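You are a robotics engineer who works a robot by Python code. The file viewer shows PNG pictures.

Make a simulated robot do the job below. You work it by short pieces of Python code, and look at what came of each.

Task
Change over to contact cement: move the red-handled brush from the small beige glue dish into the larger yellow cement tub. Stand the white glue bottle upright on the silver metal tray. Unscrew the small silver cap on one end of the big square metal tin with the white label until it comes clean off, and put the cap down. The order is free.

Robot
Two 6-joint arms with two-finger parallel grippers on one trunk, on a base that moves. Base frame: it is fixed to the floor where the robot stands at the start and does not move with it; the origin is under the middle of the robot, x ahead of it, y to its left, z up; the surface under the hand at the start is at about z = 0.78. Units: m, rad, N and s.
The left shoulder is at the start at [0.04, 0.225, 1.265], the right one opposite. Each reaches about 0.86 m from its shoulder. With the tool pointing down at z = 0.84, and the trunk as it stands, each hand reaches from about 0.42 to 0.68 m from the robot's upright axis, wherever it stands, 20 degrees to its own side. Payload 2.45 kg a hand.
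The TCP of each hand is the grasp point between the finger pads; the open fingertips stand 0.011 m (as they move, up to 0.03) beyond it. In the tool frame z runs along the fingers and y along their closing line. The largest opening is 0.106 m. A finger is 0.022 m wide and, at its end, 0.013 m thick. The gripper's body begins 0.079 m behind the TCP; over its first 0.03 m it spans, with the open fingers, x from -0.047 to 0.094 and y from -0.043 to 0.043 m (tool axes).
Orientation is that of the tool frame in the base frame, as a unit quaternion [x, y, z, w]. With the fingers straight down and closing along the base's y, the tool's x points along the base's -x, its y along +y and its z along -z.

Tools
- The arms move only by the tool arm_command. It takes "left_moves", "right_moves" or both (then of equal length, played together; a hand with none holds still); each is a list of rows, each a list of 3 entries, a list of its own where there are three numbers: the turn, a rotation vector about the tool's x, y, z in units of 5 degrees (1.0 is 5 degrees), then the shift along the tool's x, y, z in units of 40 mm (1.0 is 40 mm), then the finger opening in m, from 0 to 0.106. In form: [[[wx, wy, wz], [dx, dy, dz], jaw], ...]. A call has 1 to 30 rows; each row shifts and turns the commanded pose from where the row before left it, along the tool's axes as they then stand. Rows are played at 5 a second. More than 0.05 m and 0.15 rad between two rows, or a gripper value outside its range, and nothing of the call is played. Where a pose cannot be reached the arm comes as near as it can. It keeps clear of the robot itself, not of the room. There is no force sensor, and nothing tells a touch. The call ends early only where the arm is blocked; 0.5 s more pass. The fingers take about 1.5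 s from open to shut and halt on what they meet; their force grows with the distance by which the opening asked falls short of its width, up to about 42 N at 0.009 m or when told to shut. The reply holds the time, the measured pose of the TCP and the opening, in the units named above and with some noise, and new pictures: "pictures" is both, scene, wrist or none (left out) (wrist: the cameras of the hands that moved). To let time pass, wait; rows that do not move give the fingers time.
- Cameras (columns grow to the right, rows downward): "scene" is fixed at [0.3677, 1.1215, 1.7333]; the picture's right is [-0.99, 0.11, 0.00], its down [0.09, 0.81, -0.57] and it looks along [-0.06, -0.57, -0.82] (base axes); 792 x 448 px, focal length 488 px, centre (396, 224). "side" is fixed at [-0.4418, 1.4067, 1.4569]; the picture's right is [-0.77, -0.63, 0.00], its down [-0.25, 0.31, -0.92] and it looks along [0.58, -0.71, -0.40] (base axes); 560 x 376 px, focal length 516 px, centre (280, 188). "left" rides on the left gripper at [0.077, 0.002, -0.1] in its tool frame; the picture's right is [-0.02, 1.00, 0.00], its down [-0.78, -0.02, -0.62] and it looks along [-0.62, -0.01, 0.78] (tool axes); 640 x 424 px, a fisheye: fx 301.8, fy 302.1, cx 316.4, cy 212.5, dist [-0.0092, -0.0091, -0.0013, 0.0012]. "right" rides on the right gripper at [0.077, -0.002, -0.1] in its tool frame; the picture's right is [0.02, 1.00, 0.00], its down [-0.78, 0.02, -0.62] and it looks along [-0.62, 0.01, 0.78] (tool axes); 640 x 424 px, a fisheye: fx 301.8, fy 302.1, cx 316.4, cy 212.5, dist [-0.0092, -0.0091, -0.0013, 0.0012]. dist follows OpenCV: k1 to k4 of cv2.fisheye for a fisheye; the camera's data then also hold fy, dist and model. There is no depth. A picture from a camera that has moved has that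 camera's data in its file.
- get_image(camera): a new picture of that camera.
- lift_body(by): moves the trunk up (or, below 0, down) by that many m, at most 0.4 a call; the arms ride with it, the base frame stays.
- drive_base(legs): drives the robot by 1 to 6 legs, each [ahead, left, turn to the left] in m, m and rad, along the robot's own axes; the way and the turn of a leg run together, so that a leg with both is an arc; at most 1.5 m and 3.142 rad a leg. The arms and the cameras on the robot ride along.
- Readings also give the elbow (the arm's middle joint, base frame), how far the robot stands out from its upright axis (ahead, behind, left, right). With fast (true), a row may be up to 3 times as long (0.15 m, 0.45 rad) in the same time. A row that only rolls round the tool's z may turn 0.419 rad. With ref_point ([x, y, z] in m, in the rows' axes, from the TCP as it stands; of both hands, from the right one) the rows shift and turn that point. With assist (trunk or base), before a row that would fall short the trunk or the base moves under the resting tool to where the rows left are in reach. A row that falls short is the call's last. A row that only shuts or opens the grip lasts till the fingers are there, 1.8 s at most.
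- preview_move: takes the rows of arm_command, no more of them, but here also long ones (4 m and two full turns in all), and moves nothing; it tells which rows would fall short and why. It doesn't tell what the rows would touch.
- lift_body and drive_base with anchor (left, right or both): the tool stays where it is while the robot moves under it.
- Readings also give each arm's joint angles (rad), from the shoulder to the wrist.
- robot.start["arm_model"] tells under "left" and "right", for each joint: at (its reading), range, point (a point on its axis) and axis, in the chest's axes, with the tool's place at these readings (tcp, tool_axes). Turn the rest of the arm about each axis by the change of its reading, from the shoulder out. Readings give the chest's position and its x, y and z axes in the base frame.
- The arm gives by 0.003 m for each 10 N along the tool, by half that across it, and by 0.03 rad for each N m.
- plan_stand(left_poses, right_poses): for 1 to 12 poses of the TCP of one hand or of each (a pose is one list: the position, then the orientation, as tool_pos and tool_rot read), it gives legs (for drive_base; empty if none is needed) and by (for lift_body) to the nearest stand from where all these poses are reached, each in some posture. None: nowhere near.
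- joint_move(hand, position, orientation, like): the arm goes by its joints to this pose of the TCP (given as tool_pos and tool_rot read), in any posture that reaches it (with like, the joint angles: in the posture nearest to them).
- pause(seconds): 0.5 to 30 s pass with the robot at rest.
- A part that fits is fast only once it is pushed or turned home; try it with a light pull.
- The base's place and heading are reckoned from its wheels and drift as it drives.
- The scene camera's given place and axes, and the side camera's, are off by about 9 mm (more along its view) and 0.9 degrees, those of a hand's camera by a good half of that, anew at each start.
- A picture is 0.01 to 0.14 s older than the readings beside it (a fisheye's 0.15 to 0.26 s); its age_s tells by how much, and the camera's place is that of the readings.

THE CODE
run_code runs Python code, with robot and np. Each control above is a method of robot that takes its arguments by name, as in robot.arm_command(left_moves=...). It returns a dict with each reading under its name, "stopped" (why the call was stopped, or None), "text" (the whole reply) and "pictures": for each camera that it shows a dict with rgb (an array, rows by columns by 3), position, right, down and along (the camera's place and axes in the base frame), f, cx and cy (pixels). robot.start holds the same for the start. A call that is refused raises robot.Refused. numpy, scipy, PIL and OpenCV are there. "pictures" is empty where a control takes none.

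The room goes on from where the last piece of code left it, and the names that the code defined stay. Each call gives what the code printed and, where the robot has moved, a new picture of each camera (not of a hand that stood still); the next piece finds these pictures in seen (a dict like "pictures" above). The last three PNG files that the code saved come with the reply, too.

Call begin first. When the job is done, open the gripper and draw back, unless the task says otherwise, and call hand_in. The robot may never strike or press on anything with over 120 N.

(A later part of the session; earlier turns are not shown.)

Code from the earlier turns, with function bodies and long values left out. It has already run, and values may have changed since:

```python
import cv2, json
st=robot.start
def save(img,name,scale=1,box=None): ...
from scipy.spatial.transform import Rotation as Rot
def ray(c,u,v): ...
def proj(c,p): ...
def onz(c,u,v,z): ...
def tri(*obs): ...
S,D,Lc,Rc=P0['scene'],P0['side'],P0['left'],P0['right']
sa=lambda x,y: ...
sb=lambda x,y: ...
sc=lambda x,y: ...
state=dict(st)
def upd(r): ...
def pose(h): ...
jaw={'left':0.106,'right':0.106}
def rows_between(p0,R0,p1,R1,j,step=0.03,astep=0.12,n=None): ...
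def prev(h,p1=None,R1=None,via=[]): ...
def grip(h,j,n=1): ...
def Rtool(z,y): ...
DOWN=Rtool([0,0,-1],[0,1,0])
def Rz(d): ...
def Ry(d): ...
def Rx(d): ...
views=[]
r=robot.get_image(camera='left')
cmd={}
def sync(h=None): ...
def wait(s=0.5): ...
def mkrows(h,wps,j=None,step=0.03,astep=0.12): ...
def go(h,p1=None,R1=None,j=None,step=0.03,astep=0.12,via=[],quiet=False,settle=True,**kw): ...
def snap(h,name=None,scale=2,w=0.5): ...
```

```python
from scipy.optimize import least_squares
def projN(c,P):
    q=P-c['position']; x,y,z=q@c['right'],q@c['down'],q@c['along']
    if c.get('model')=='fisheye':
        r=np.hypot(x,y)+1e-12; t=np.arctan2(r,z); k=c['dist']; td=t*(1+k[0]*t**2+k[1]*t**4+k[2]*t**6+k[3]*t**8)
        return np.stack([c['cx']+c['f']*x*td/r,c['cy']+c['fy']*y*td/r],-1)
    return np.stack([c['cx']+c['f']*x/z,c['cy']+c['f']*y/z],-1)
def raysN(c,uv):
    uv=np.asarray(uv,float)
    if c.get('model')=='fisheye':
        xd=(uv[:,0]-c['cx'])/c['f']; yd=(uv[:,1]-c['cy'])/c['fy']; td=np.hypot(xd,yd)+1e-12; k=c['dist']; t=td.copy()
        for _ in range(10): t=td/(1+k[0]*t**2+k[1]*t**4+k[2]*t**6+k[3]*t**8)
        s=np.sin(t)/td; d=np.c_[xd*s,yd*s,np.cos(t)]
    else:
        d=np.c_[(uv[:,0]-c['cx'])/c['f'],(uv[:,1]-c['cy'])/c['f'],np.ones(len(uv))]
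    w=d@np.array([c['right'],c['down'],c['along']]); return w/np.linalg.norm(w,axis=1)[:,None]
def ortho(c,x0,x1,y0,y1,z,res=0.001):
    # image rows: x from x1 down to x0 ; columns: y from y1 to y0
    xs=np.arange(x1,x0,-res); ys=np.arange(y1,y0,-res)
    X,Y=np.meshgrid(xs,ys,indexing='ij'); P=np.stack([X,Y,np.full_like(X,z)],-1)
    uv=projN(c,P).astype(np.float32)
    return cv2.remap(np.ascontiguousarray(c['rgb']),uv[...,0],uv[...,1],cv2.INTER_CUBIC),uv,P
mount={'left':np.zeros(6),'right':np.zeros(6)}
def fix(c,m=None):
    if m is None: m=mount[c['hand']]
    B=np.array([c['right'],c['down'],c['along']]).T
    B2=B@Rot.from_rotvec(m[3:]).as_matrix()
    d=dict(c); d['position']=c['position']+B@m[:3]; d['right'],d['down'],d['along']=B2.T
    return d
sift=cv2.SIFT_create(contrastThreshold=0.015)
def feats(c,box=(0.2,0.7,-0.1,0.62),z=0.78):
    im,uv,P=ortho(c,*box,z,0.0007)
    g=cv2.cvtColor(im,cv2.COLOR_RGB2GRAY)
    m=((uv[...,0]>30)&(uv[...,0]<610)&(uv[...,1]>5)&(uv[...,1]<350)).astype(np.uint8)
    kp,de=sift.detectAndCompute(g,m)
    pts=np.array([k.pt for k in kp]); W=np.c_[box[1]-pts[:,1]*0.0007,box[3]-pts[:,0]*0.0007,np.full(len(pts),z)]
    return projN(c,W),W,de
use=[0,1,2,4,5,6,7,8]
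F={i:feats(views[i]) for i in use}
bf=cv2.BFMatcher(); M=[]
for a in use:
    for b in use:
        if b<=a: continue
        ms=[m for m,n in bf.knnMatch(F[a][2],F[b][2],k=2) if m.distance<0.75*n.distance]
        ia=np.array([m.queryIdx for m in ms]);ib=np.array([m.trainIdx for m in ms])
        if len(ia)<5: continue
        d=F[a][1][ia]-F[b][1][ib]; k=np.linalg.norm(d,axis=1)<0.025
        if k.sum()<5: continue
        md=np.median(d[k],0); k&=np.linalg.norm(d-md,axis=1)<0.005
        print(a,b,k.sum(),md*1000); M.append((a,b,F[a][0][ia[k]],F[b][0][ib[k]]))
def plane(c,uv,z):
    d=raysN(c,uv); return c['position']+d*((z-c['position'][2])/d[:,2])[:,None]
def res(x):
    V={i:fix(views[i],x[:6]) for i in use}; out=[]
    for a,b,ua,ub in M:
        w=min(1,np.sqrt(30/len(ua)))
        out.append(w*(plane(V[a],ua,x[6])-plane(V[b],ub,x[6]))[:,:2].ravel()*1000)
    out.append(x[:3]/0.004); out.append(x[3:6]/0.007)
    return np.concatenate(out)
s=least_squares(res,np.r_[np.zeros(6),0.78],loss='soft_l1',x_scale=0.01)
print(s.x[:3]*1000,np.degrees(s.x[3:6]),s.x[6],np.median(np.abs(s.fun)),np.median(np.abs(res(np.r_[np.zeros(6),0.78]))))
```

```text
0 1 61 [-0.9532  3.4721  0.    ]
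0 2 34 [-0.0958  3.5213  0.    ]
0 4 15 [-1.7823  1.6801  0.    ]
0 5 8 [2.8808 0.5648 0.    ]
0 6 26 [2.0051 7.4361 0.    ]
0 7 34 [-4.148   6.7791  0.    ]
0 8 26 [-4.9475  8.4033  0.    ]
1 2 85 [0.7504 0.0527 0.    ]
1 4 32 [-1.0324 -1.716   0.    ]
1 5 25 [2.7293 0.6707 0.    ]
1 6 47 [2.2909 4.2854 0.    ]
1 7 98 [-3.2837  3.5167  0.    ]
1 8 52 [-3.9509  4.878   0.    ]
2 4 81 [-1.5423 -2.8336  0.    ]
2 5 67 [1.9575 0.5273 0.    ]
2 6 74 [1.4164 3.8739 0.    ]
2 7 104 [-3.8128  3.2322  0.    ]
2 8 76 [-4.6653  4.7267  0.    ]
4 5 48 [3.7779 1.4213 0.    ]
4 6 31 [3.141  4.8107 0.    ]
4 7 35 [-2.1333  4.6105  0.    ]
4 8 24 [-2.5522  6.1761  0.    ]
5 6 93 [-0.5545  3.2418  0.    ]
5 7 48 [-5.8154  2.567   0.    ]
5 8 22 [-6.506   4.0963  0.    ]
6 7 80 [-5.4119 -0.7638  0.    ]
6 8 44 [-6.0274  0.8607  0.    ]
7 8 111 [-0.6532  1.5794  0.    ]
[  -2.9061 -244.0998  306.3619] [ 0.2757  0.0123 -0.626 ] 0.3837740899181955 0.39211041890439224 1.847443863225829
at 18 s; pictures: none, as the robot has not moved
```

```python
go('left',[0.58,0.26,0.98],Rx(-30)*Rz(-90)*DOWN); snap('left','v1.png')
go('left',[0.56,0.22,0.95],Rx(20)*Rz(-90)*DOWN); snap('left','v2.png')
def match(use,box=(0.2,0.7,-0.1,0.62)):
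    F={i:feats(views[i],box) for i in use}; M=[]
    for a in use:
        for b in use:
            if b<=a: continue
            ms=[m for m,n in bf.knnMatch(F[a][2],F[b][2],k=2) if m.distance<0.75*n.distance]
            ia=np.array([m.queryIdx for m in ms]);ib=np.array([m.trainIdx for m in ms])
            if len(ia)<5: continue
            d=F[a][1][ia]-F[b][1][ib]; k=np.linalg.norm(d,axis=1)<0.025
            if k.sum()<5: continue
            md=np.median(d[k],0); k&=np.linalg.norm(d-md,axis=1)<0.005
            M.append((a,b,F[a][0][ia[k]],F[b][0][ib[k]]))
    return M
def calib(use,M):
    def res(x):
        V={i:fix(views[i],x[:6]) for i in use}; out=[]
        for a,b,ua,ub in M:
            w=min(1,np.sqrt(20/max(1,len(ua))))*0.3
            e=(plane(V[a],ua,x[6])-plane(V[b],ub,x[6]))[:,:2].ravel()*1000
            out.append(w*np.sign(e)*np.sqrt(2*(np.sqrt(1+e**2)-1)))
        out.append(x[:3]/0.004); out.append(x[3:6]/0.007)
        return np.concatenate(out)
    s=least_squares(res,np.r_[np.zeros(6),0.78],x_scale=0.01)
    print(s.x[:3]*1000,np.degrees(s.x[3:6]),s.x[6],np.median(np.abs(s.fun))/0.25); return s.x
use=[0,1,2,4,5,6,7,8,9,10]; M=match(use); x=calib(use,M); mount['left']=x[:6]; ZT=x[6]
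```

```text
left at [0.5802 0.2627 0.9801] err [0.2 2.7 0.1] mm 0.36 deg; jaw 0.1062
view 9
left at [0.562  0.2226 0.9503] err [2.  2.6 0.3] mm 0.41 deg; jaw 0.1062
view 10
[-2.6449  2.7741 -3.5607] [ 0.3744 -0.127  -0.3191] 0.7799930706137387 0.4744324513460315
at 23 s; pictures: scene, left, side, v1.png, v2.png
```

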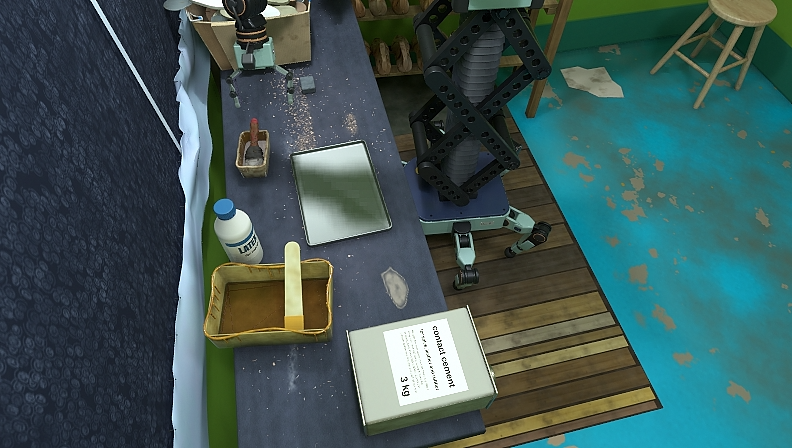

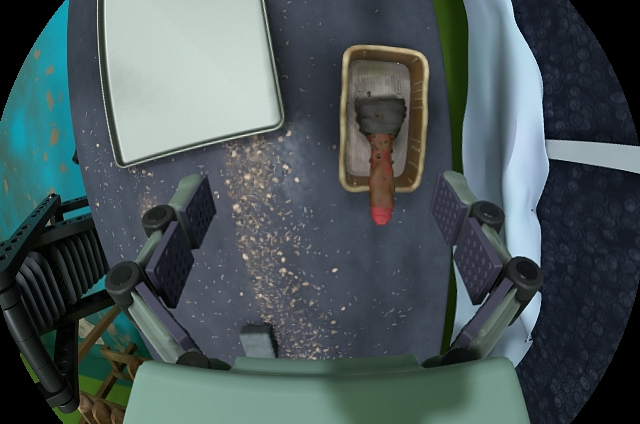

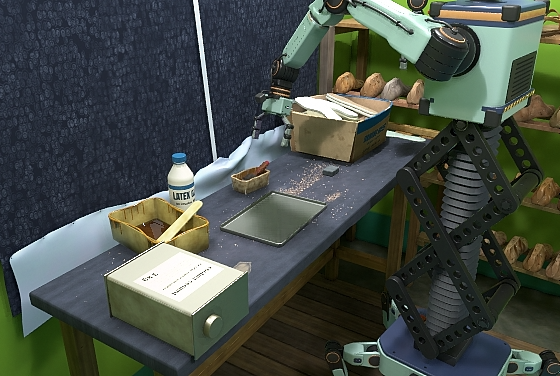

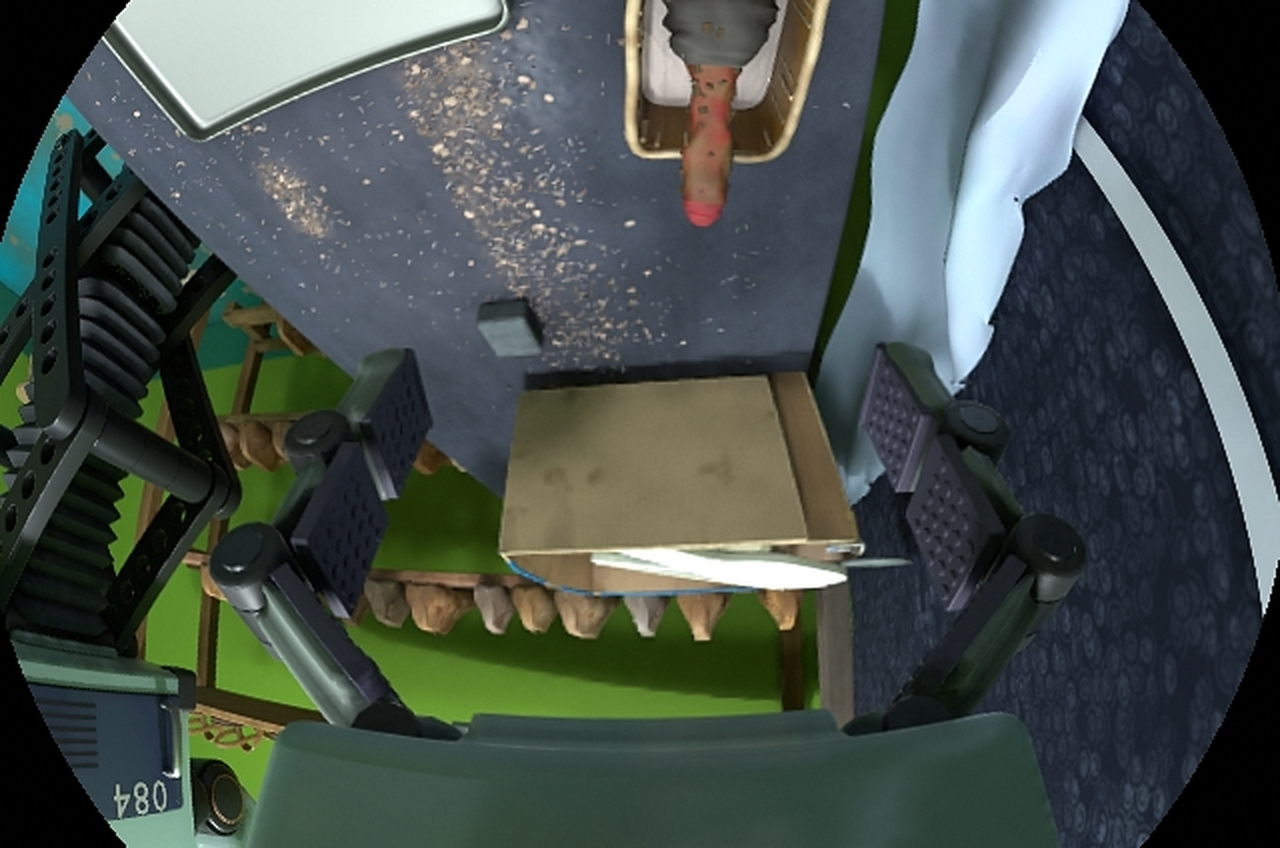

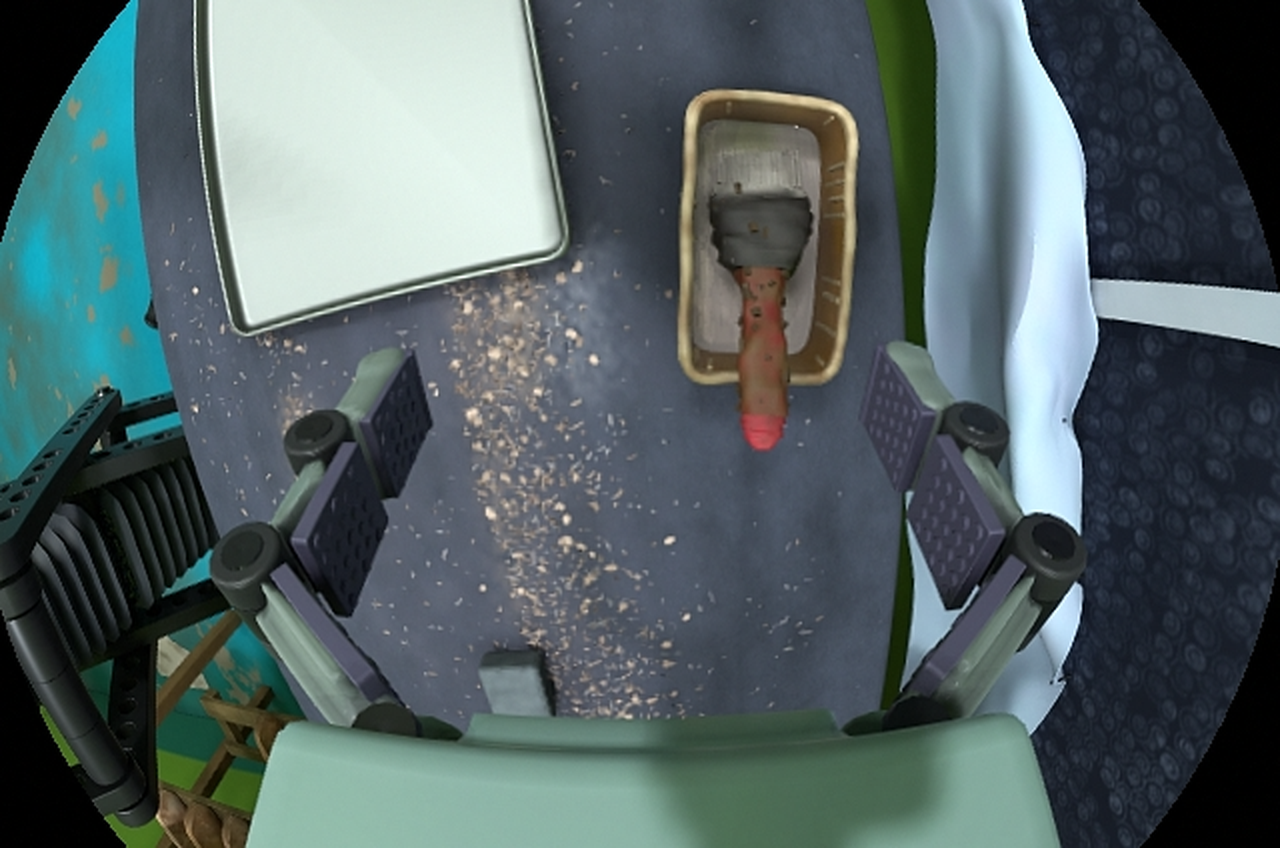

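```python
def V(i,x,y,s=2): return (fix(views[i]),(x+0.5)/s-0.5,(y+0.5)/s-0.5)
print('ball',tri(V(2,520,405),V(4,553,232),V(5,562,226),V(6,618,170),V(8,702,414),V(10,764,432),V(9,703,211)))
print('junction top',tri(V(2,637,380),V(4,703,213),V(5,658,296),V(6,617,292),V(8,708,277),V(10,762,268),V(9,713,66)))
print('ferrule end',tri(V(4,768,210),V(5,695,325),V(6,617,336),V(8,711,204),V(10,760,196)))
print('bristle end',tri(V(4,802,210),V(6,617,362),V(8,712,155),V(10,758,152)))
print('dish corners',tri(V(4,598,155),V(6,692,200),V(8,643,362),V(10,687,376)),tri(V(4,604,286),V(6,540,205),V(8,768,361),V(10,832,375)))
print(tri(V(4,858,163),V(6,680,418),V(8,648,130),V(10,697,100)),tri(V(4,843,294),V(6,553,418),V(8,796,138),V(10,847,108)))
print('bottle cap top',tri(V(0,753,525),V(2,1166,544)))
print('bottle cap top',tri(V(0,753,525),V(2,1166,544),V(1,928,574)))
print('tray',tri(V(0,390,289),V(1,456,274),V(2,645,218),V(6,785,273),V(10,565,256)),tri(V(0,318,83),V(1,370,8),V(6,1082,254),V(10,238,332)),tri(V(0,722,228),V(1,876,213),V(2,1084,189),V(6,790,596)))
print('stick tip',tri(V(0,800,303),V(1,982,305),V(2,1192,290)))
print('tub',tri(V(0,858,197),V(1,1050,182)),tri(V(0,1028,222),V(1,1178,225)),tri(V(0,805,458),V(1,985,470)))
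im=[ortho(fix(views[i]),0.15,0.8,0.1,1.0,0.78)[0] for i in (0,)]
save(im[0],'o.png',1.3)
```

```text
ball (array([0.6102, 0.183 , 0.8491]), [0.0019, 0.0007, 0.0025, 0.002, 0.0006, 0.0017, 0.0009])
junction top (array([0.6123, 0.2457, 0.824 ]), [0.0023, 0.0019, 0.0001, 0.0026, 0.0013, 0.0006, 0.0011])
ferrule end (array([0.6146, 0.2772, 0.8101]), [0.0025, 0.0008, 0.0016, 0.0008, 0.0007])
bristle end (array([0.6158, 0.2984, 0.8003]), [0.0005, 0.0014, 0.0006, 0.0007])
dish corners (array([0.5818, 0.2007, 0.8299]), [0.0013, 0.0007, 0.0001, 0.0013]) (array([0.6449, 0.2011, 0.8294]), [0.0011, 0.0009, 0.0003, 0.0008])
(array([0.5843, 0.3153, 0.8278]), [0.0015, 0.0006, 0.0004, 0.0008]) (array([0.6486, 0.3153, 0.8284]), [0.001, 0.0016, 0.0014, 0.0011])
bottle cap top (array([0.6213, 0.5409, 0.9658]), [0.0016, 0.0016])
bottle cap top (array([0.622 , 0.5386, 0.9672]), [0.002, 0.0034, 0.0045])
tray (array([0.5272, 0.2518, 0.7857]), [0.0008, 0.0013, 0.0006, 0.001, 0.0033]) (array([0.339 , 0.2225, 0.7925]), [0.0024, 0.0018, 0.0011, 0.0012]) (array([0.4826, 0.5319, 0.791 ]), [0.0005, 0.0012, 0.0021, 0.0015])
stick tip (array([0.5069, 0.5758, 0.8737]), [0.0006, 0.0009, 0.0005])
tub (array([0.4299, 0.61  , 0.8655]), [0.001, 0.001]) (array([0.4402, 0.7697, 0.8413]), [0.0003, 0.0003]) (array([0.5947, 0.5811, 0.925 ]), [0.0047, 0.0047])
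at 23 s; pictures: o.png
```

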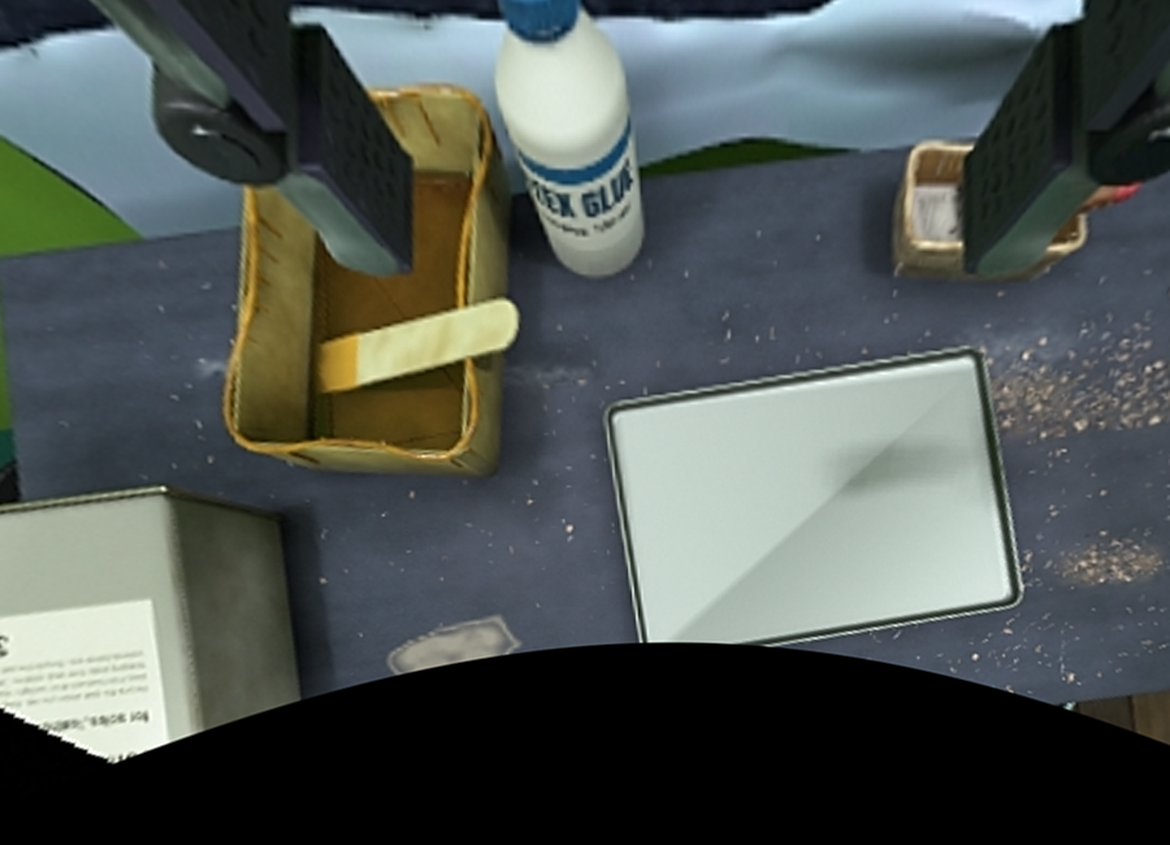

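```python
go('left',[0.50,0.25,1.02],DOWN,via=[([0.53,0.24,1.02],Rz(-45)*DOWN)])
for u,v in [(1172,150),(1150,330),(1070,500)]: print('front edge',onz(*V(6,u,v),0.78))
for u,v in [(378,20),(420,340),(568,590)]: print('back edge',onz(*V(6,u,v),0.78))
print('table corner scene',onz(*sa(915,1055),0.78),onz(*sa(805,690),0.78),onz(*sa(600,40),0.78))
print('wheels',onz(S,466,283,0.03),onz(S,512,250,0.03),onz(S,403,165,0.1),onz(D,335,365,0.08),onz(D,545,360,0.08))
print('base corners',onz(S,420,220,0.2),onz(S,508,213,0.2))
cs=[]
for w in (0.07,0.04,0.016):
    grip('left',w); c=snap('left'); cs.append(c['rgb'][100:380,170:470])
save(np.hstack(cs),'f.png',2)
s_=robot.get_image(camera='side')['pictures']['side']; save(s_['rgb'],'s.png',2.5)
```

```text
left at [0.5023 0.2523 1.0191] err [ 2.3  2.3 -0.9] mm 0.78 deg; jaw 0.1062
front edge [0.2627 0.1398 0.78  ]
front edge [0.228  0.2741 0.78  ]
front edge [0.2286 0.4463 0.78  ]
back edge [0.7277 0.1096 0.78  ]
back edge [0.7332 0.2928 0.78  ]
back edge [0.6656 0.5292 0.78  ]
table corner scene [0.1836 0.9386 0.78  ] [0.2099 0.6913 0.78  ] [ 0.2938 -0.0136  0.78  ]
wheels [-0.0025  0.2463  0.03  ] [-0.2194  0.1158  0.03  ] [ 0.181  -0.3327  0.1   ] [0.3524 0.1123 0.08  ] [-0.2475 -0.4131  0.08  ]
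base corners [0.1595 0.0448 0.2   ] [-0.1863  0.0481  0.2   ]
jaw 0.0698 None
view 11
jaw 0.0395 None
view 12
jaw 0.016 None
view 13
at 31 s; pictures: scene, left, side, f.png, s.png
```

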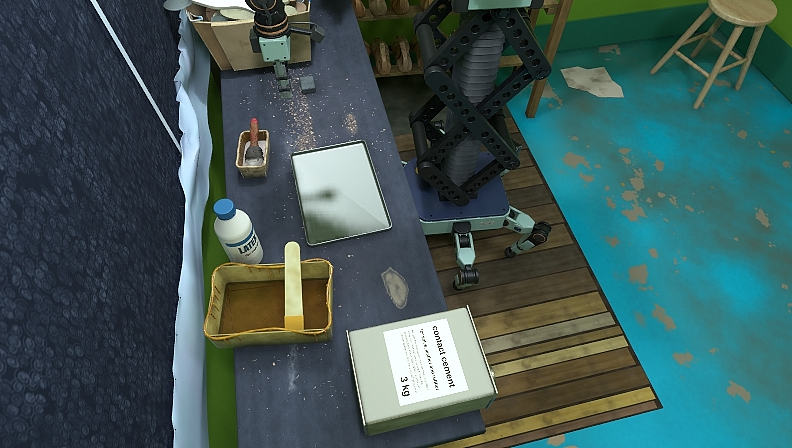

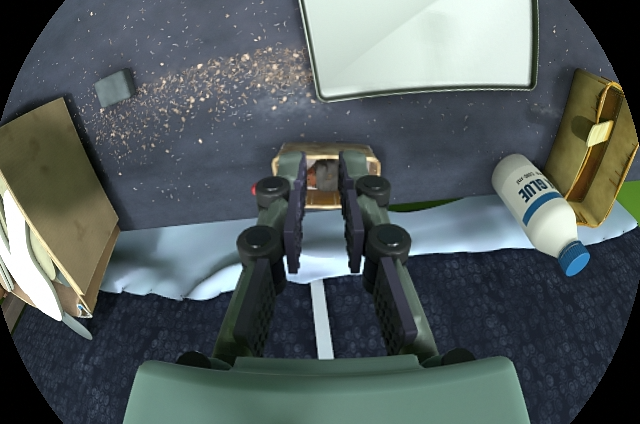

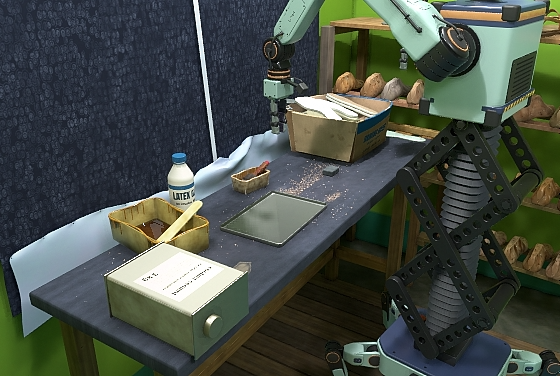

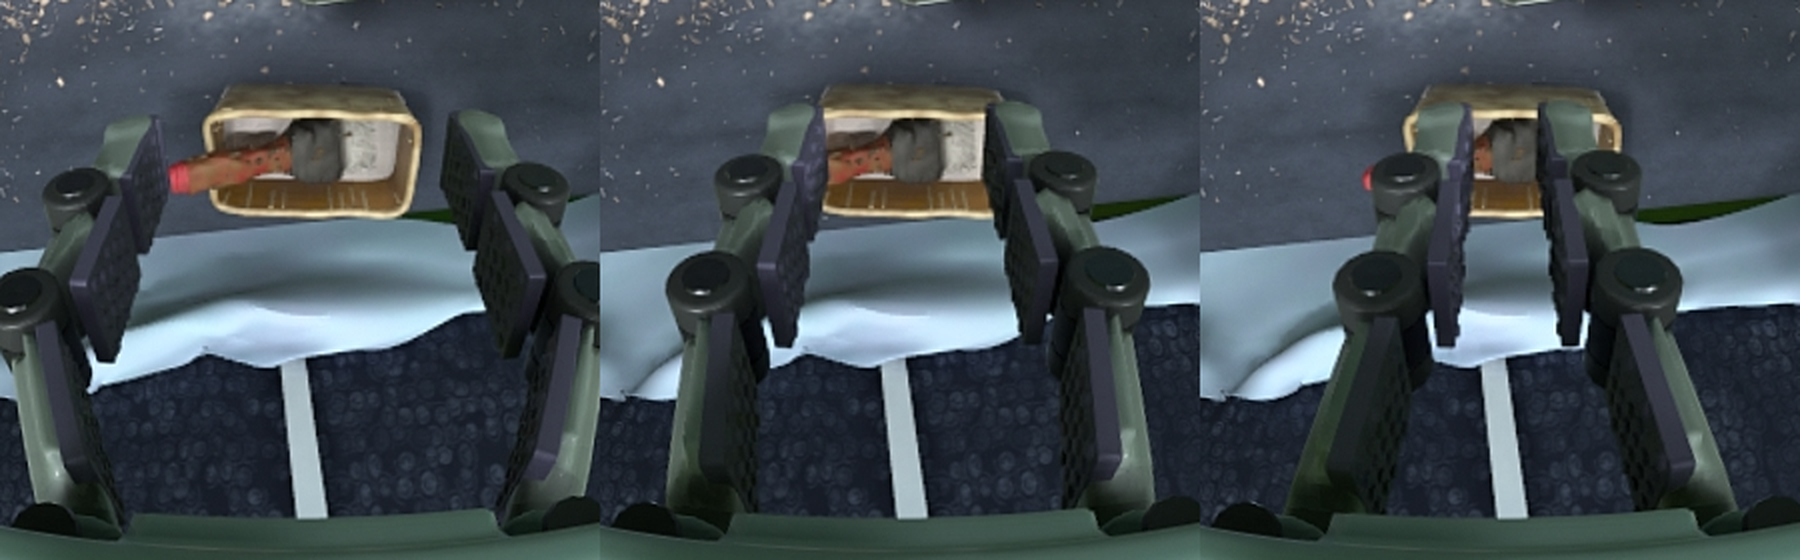

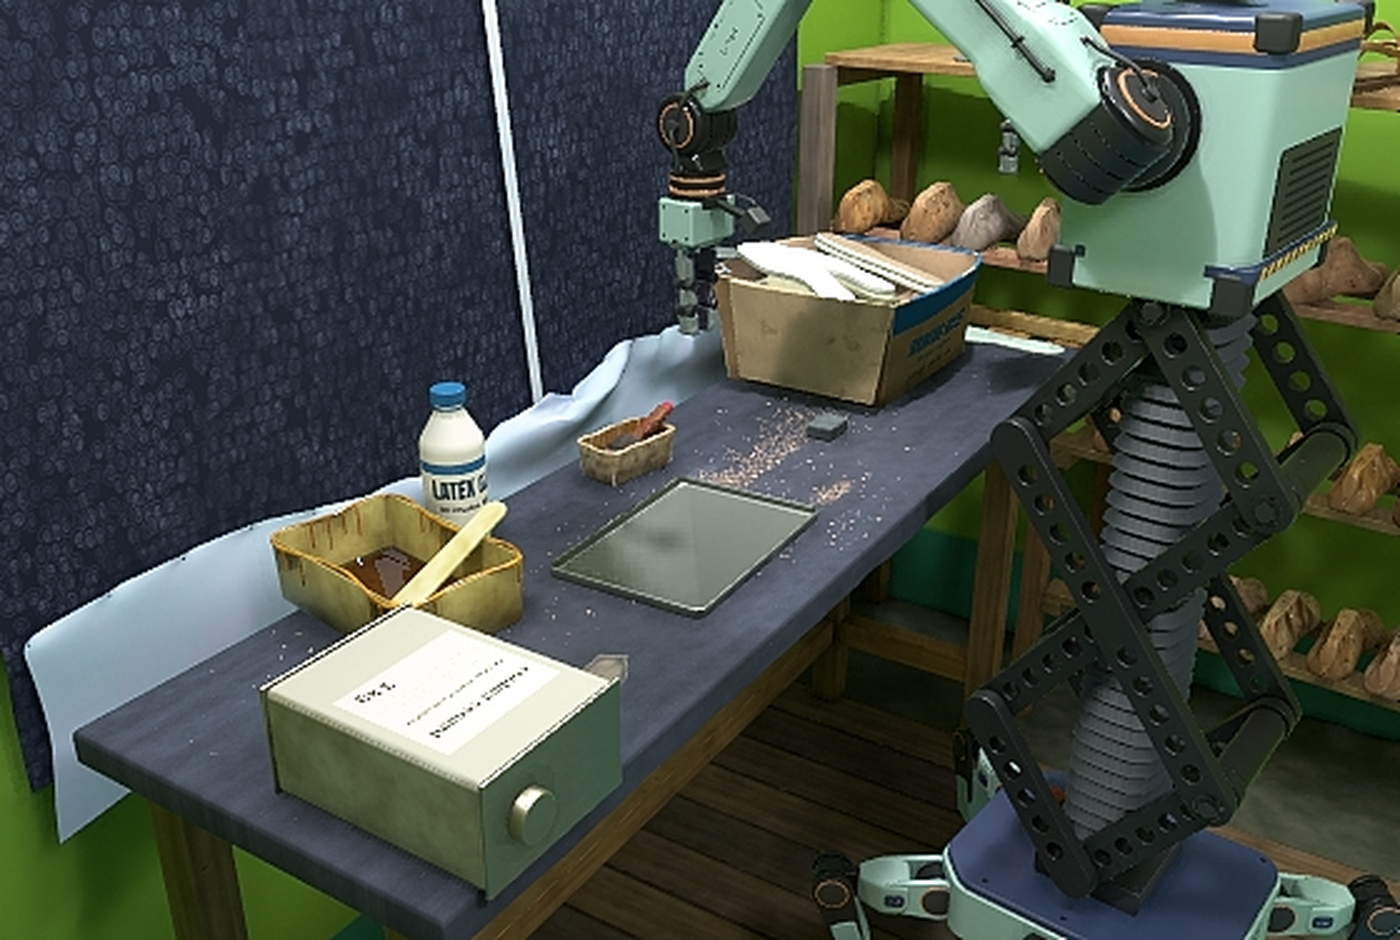

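```python
def totool(c,u,v,xp):
    o,d=ray(fix(c),u,v); R=Rot.from_quat(c['tq']); o=R.inv().apply(o-c['tp']); d=R.inv().apply(d)
    return o+d*(xp-o[0])/d[0]
for i,pts in [(10,[(205.5,175),(440,172),(183,211),(465,208)]),(11,[(250,158.5),(396,156)]),(12,[(281,153.5),(365,151.5)]),(13,[(305,152),(340.5,151.5),(300,181),(348,181)])]:
    print(i,[np.round(totool(views[i],u,v,0.011)*1000,1) for u,v in pts])
save(views[13]['rgb'],'f.png',5,(230,120,420,300))
prev('left',[0.61,0.187,0.86],Rz(-90)*DOWN)
```

```text
10 [array([ 11. , -53. ,   8.4]), array([11. , 55.2,  9. ]), array([ 11. , -54.1, -18.6]), array([ 11. ,  56.8, -18.6])]
11 [array([ 11. , -33.2,  21.1]), array([11. , 36.7, 21.6])]
12 [array([ 11. , -18.6,  24.8]), array([11. , 22.1, 25.7])]
13 [array([11. , -7. , 25.8]), array([11. , 10.1, 25.8]), array([11. , -8.1, -0.7]), array([11. , 11.5, -1.2])]
every row is in reach
at 31 s; pictures: scene, side, f.png
```

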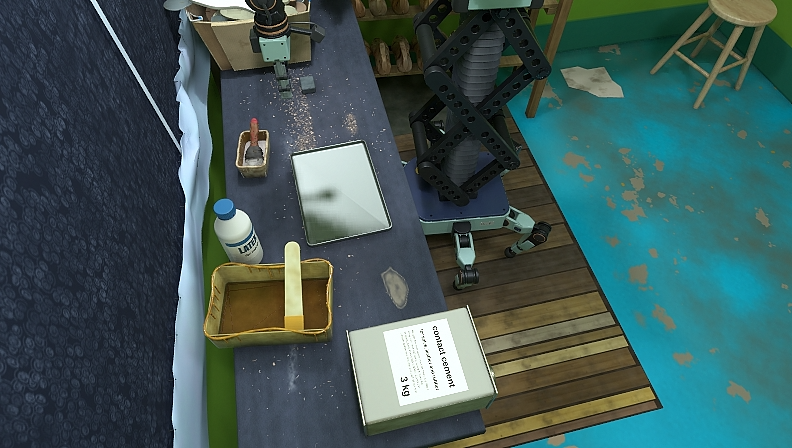

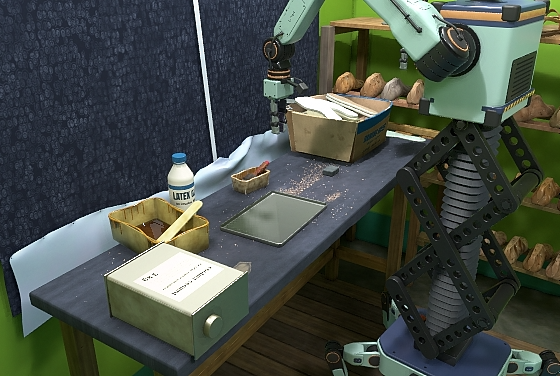

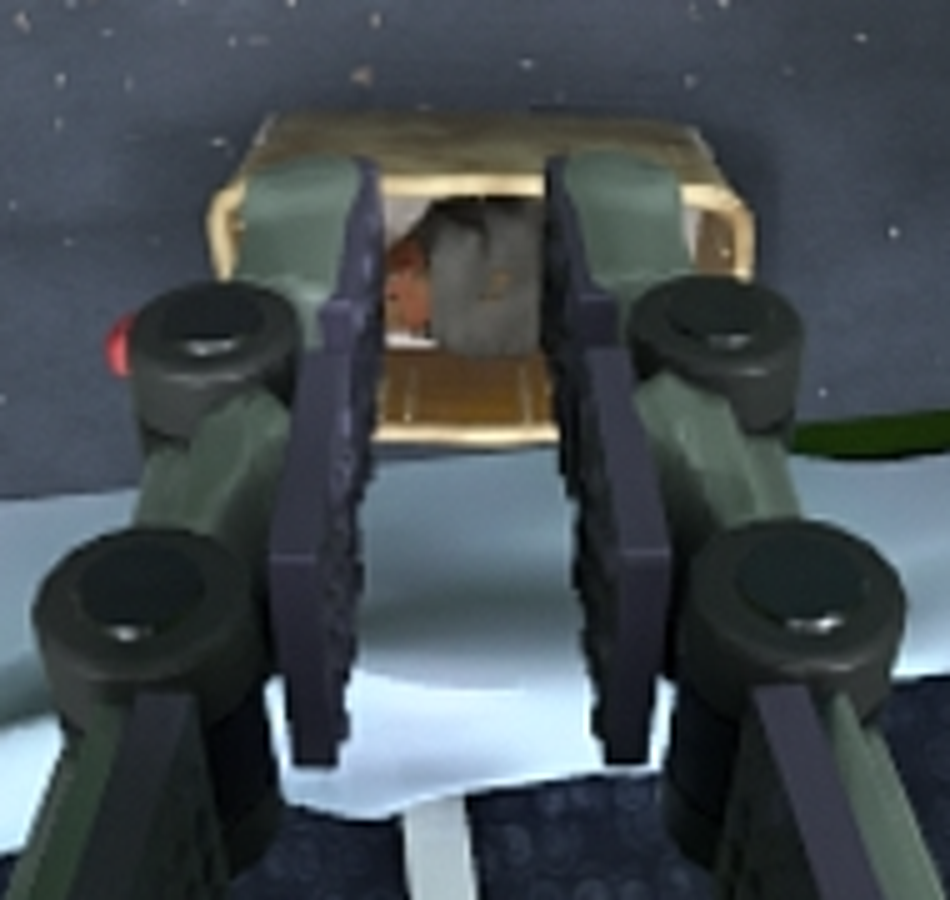

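```python
def Rta(tilt,az,roll=0): return Rz(az)*Ry(-tilt)*DOWN*Rz(roll)
print(Rta(50,45).as_matrix())
grip('left',0.106)
go('left',[0.52,0.44,1.03],Rta(15,40)); snap('left','v1.png')
go('left',[0.50,0.66,1.03],Rta(10,10)); snap('left','v2.png')
go('left',[0.50,0.40,0.95],Rta(45,50),via=[([0.48,0.42,1.04],Rta(25,40))]); snap('left','v3.png')
print(state['left_joint angles'])
```

```text
[[-0.4545 -0.7071  0.5417]
 [-0.4545  0.7071  0.5417]
 [-0.766   0.     -0.6428]]
jaw 0.1056 None
left at [0.5239 0.4444 1.0303] err [3.9 4.4 0.3] mm 0.34 deg; jaw 0.1056
view 14
left at [0.497  0.6625 1.0295] err [-3.   2.5 -0.5] mm 0.4 deg; jaw 0.1056
view 15
left at [0.501  0.4029 0.9491] err [ 1.   2.9 -0.9] mm 0.11 deg; jaw 0.1056
view 16
[2.136, 0.271, 0.0, 1.981, -2.304, -0.78, 2.859]
at 43 s; pictures: scene, left, side, v1.png, v2.png, v3.png
```

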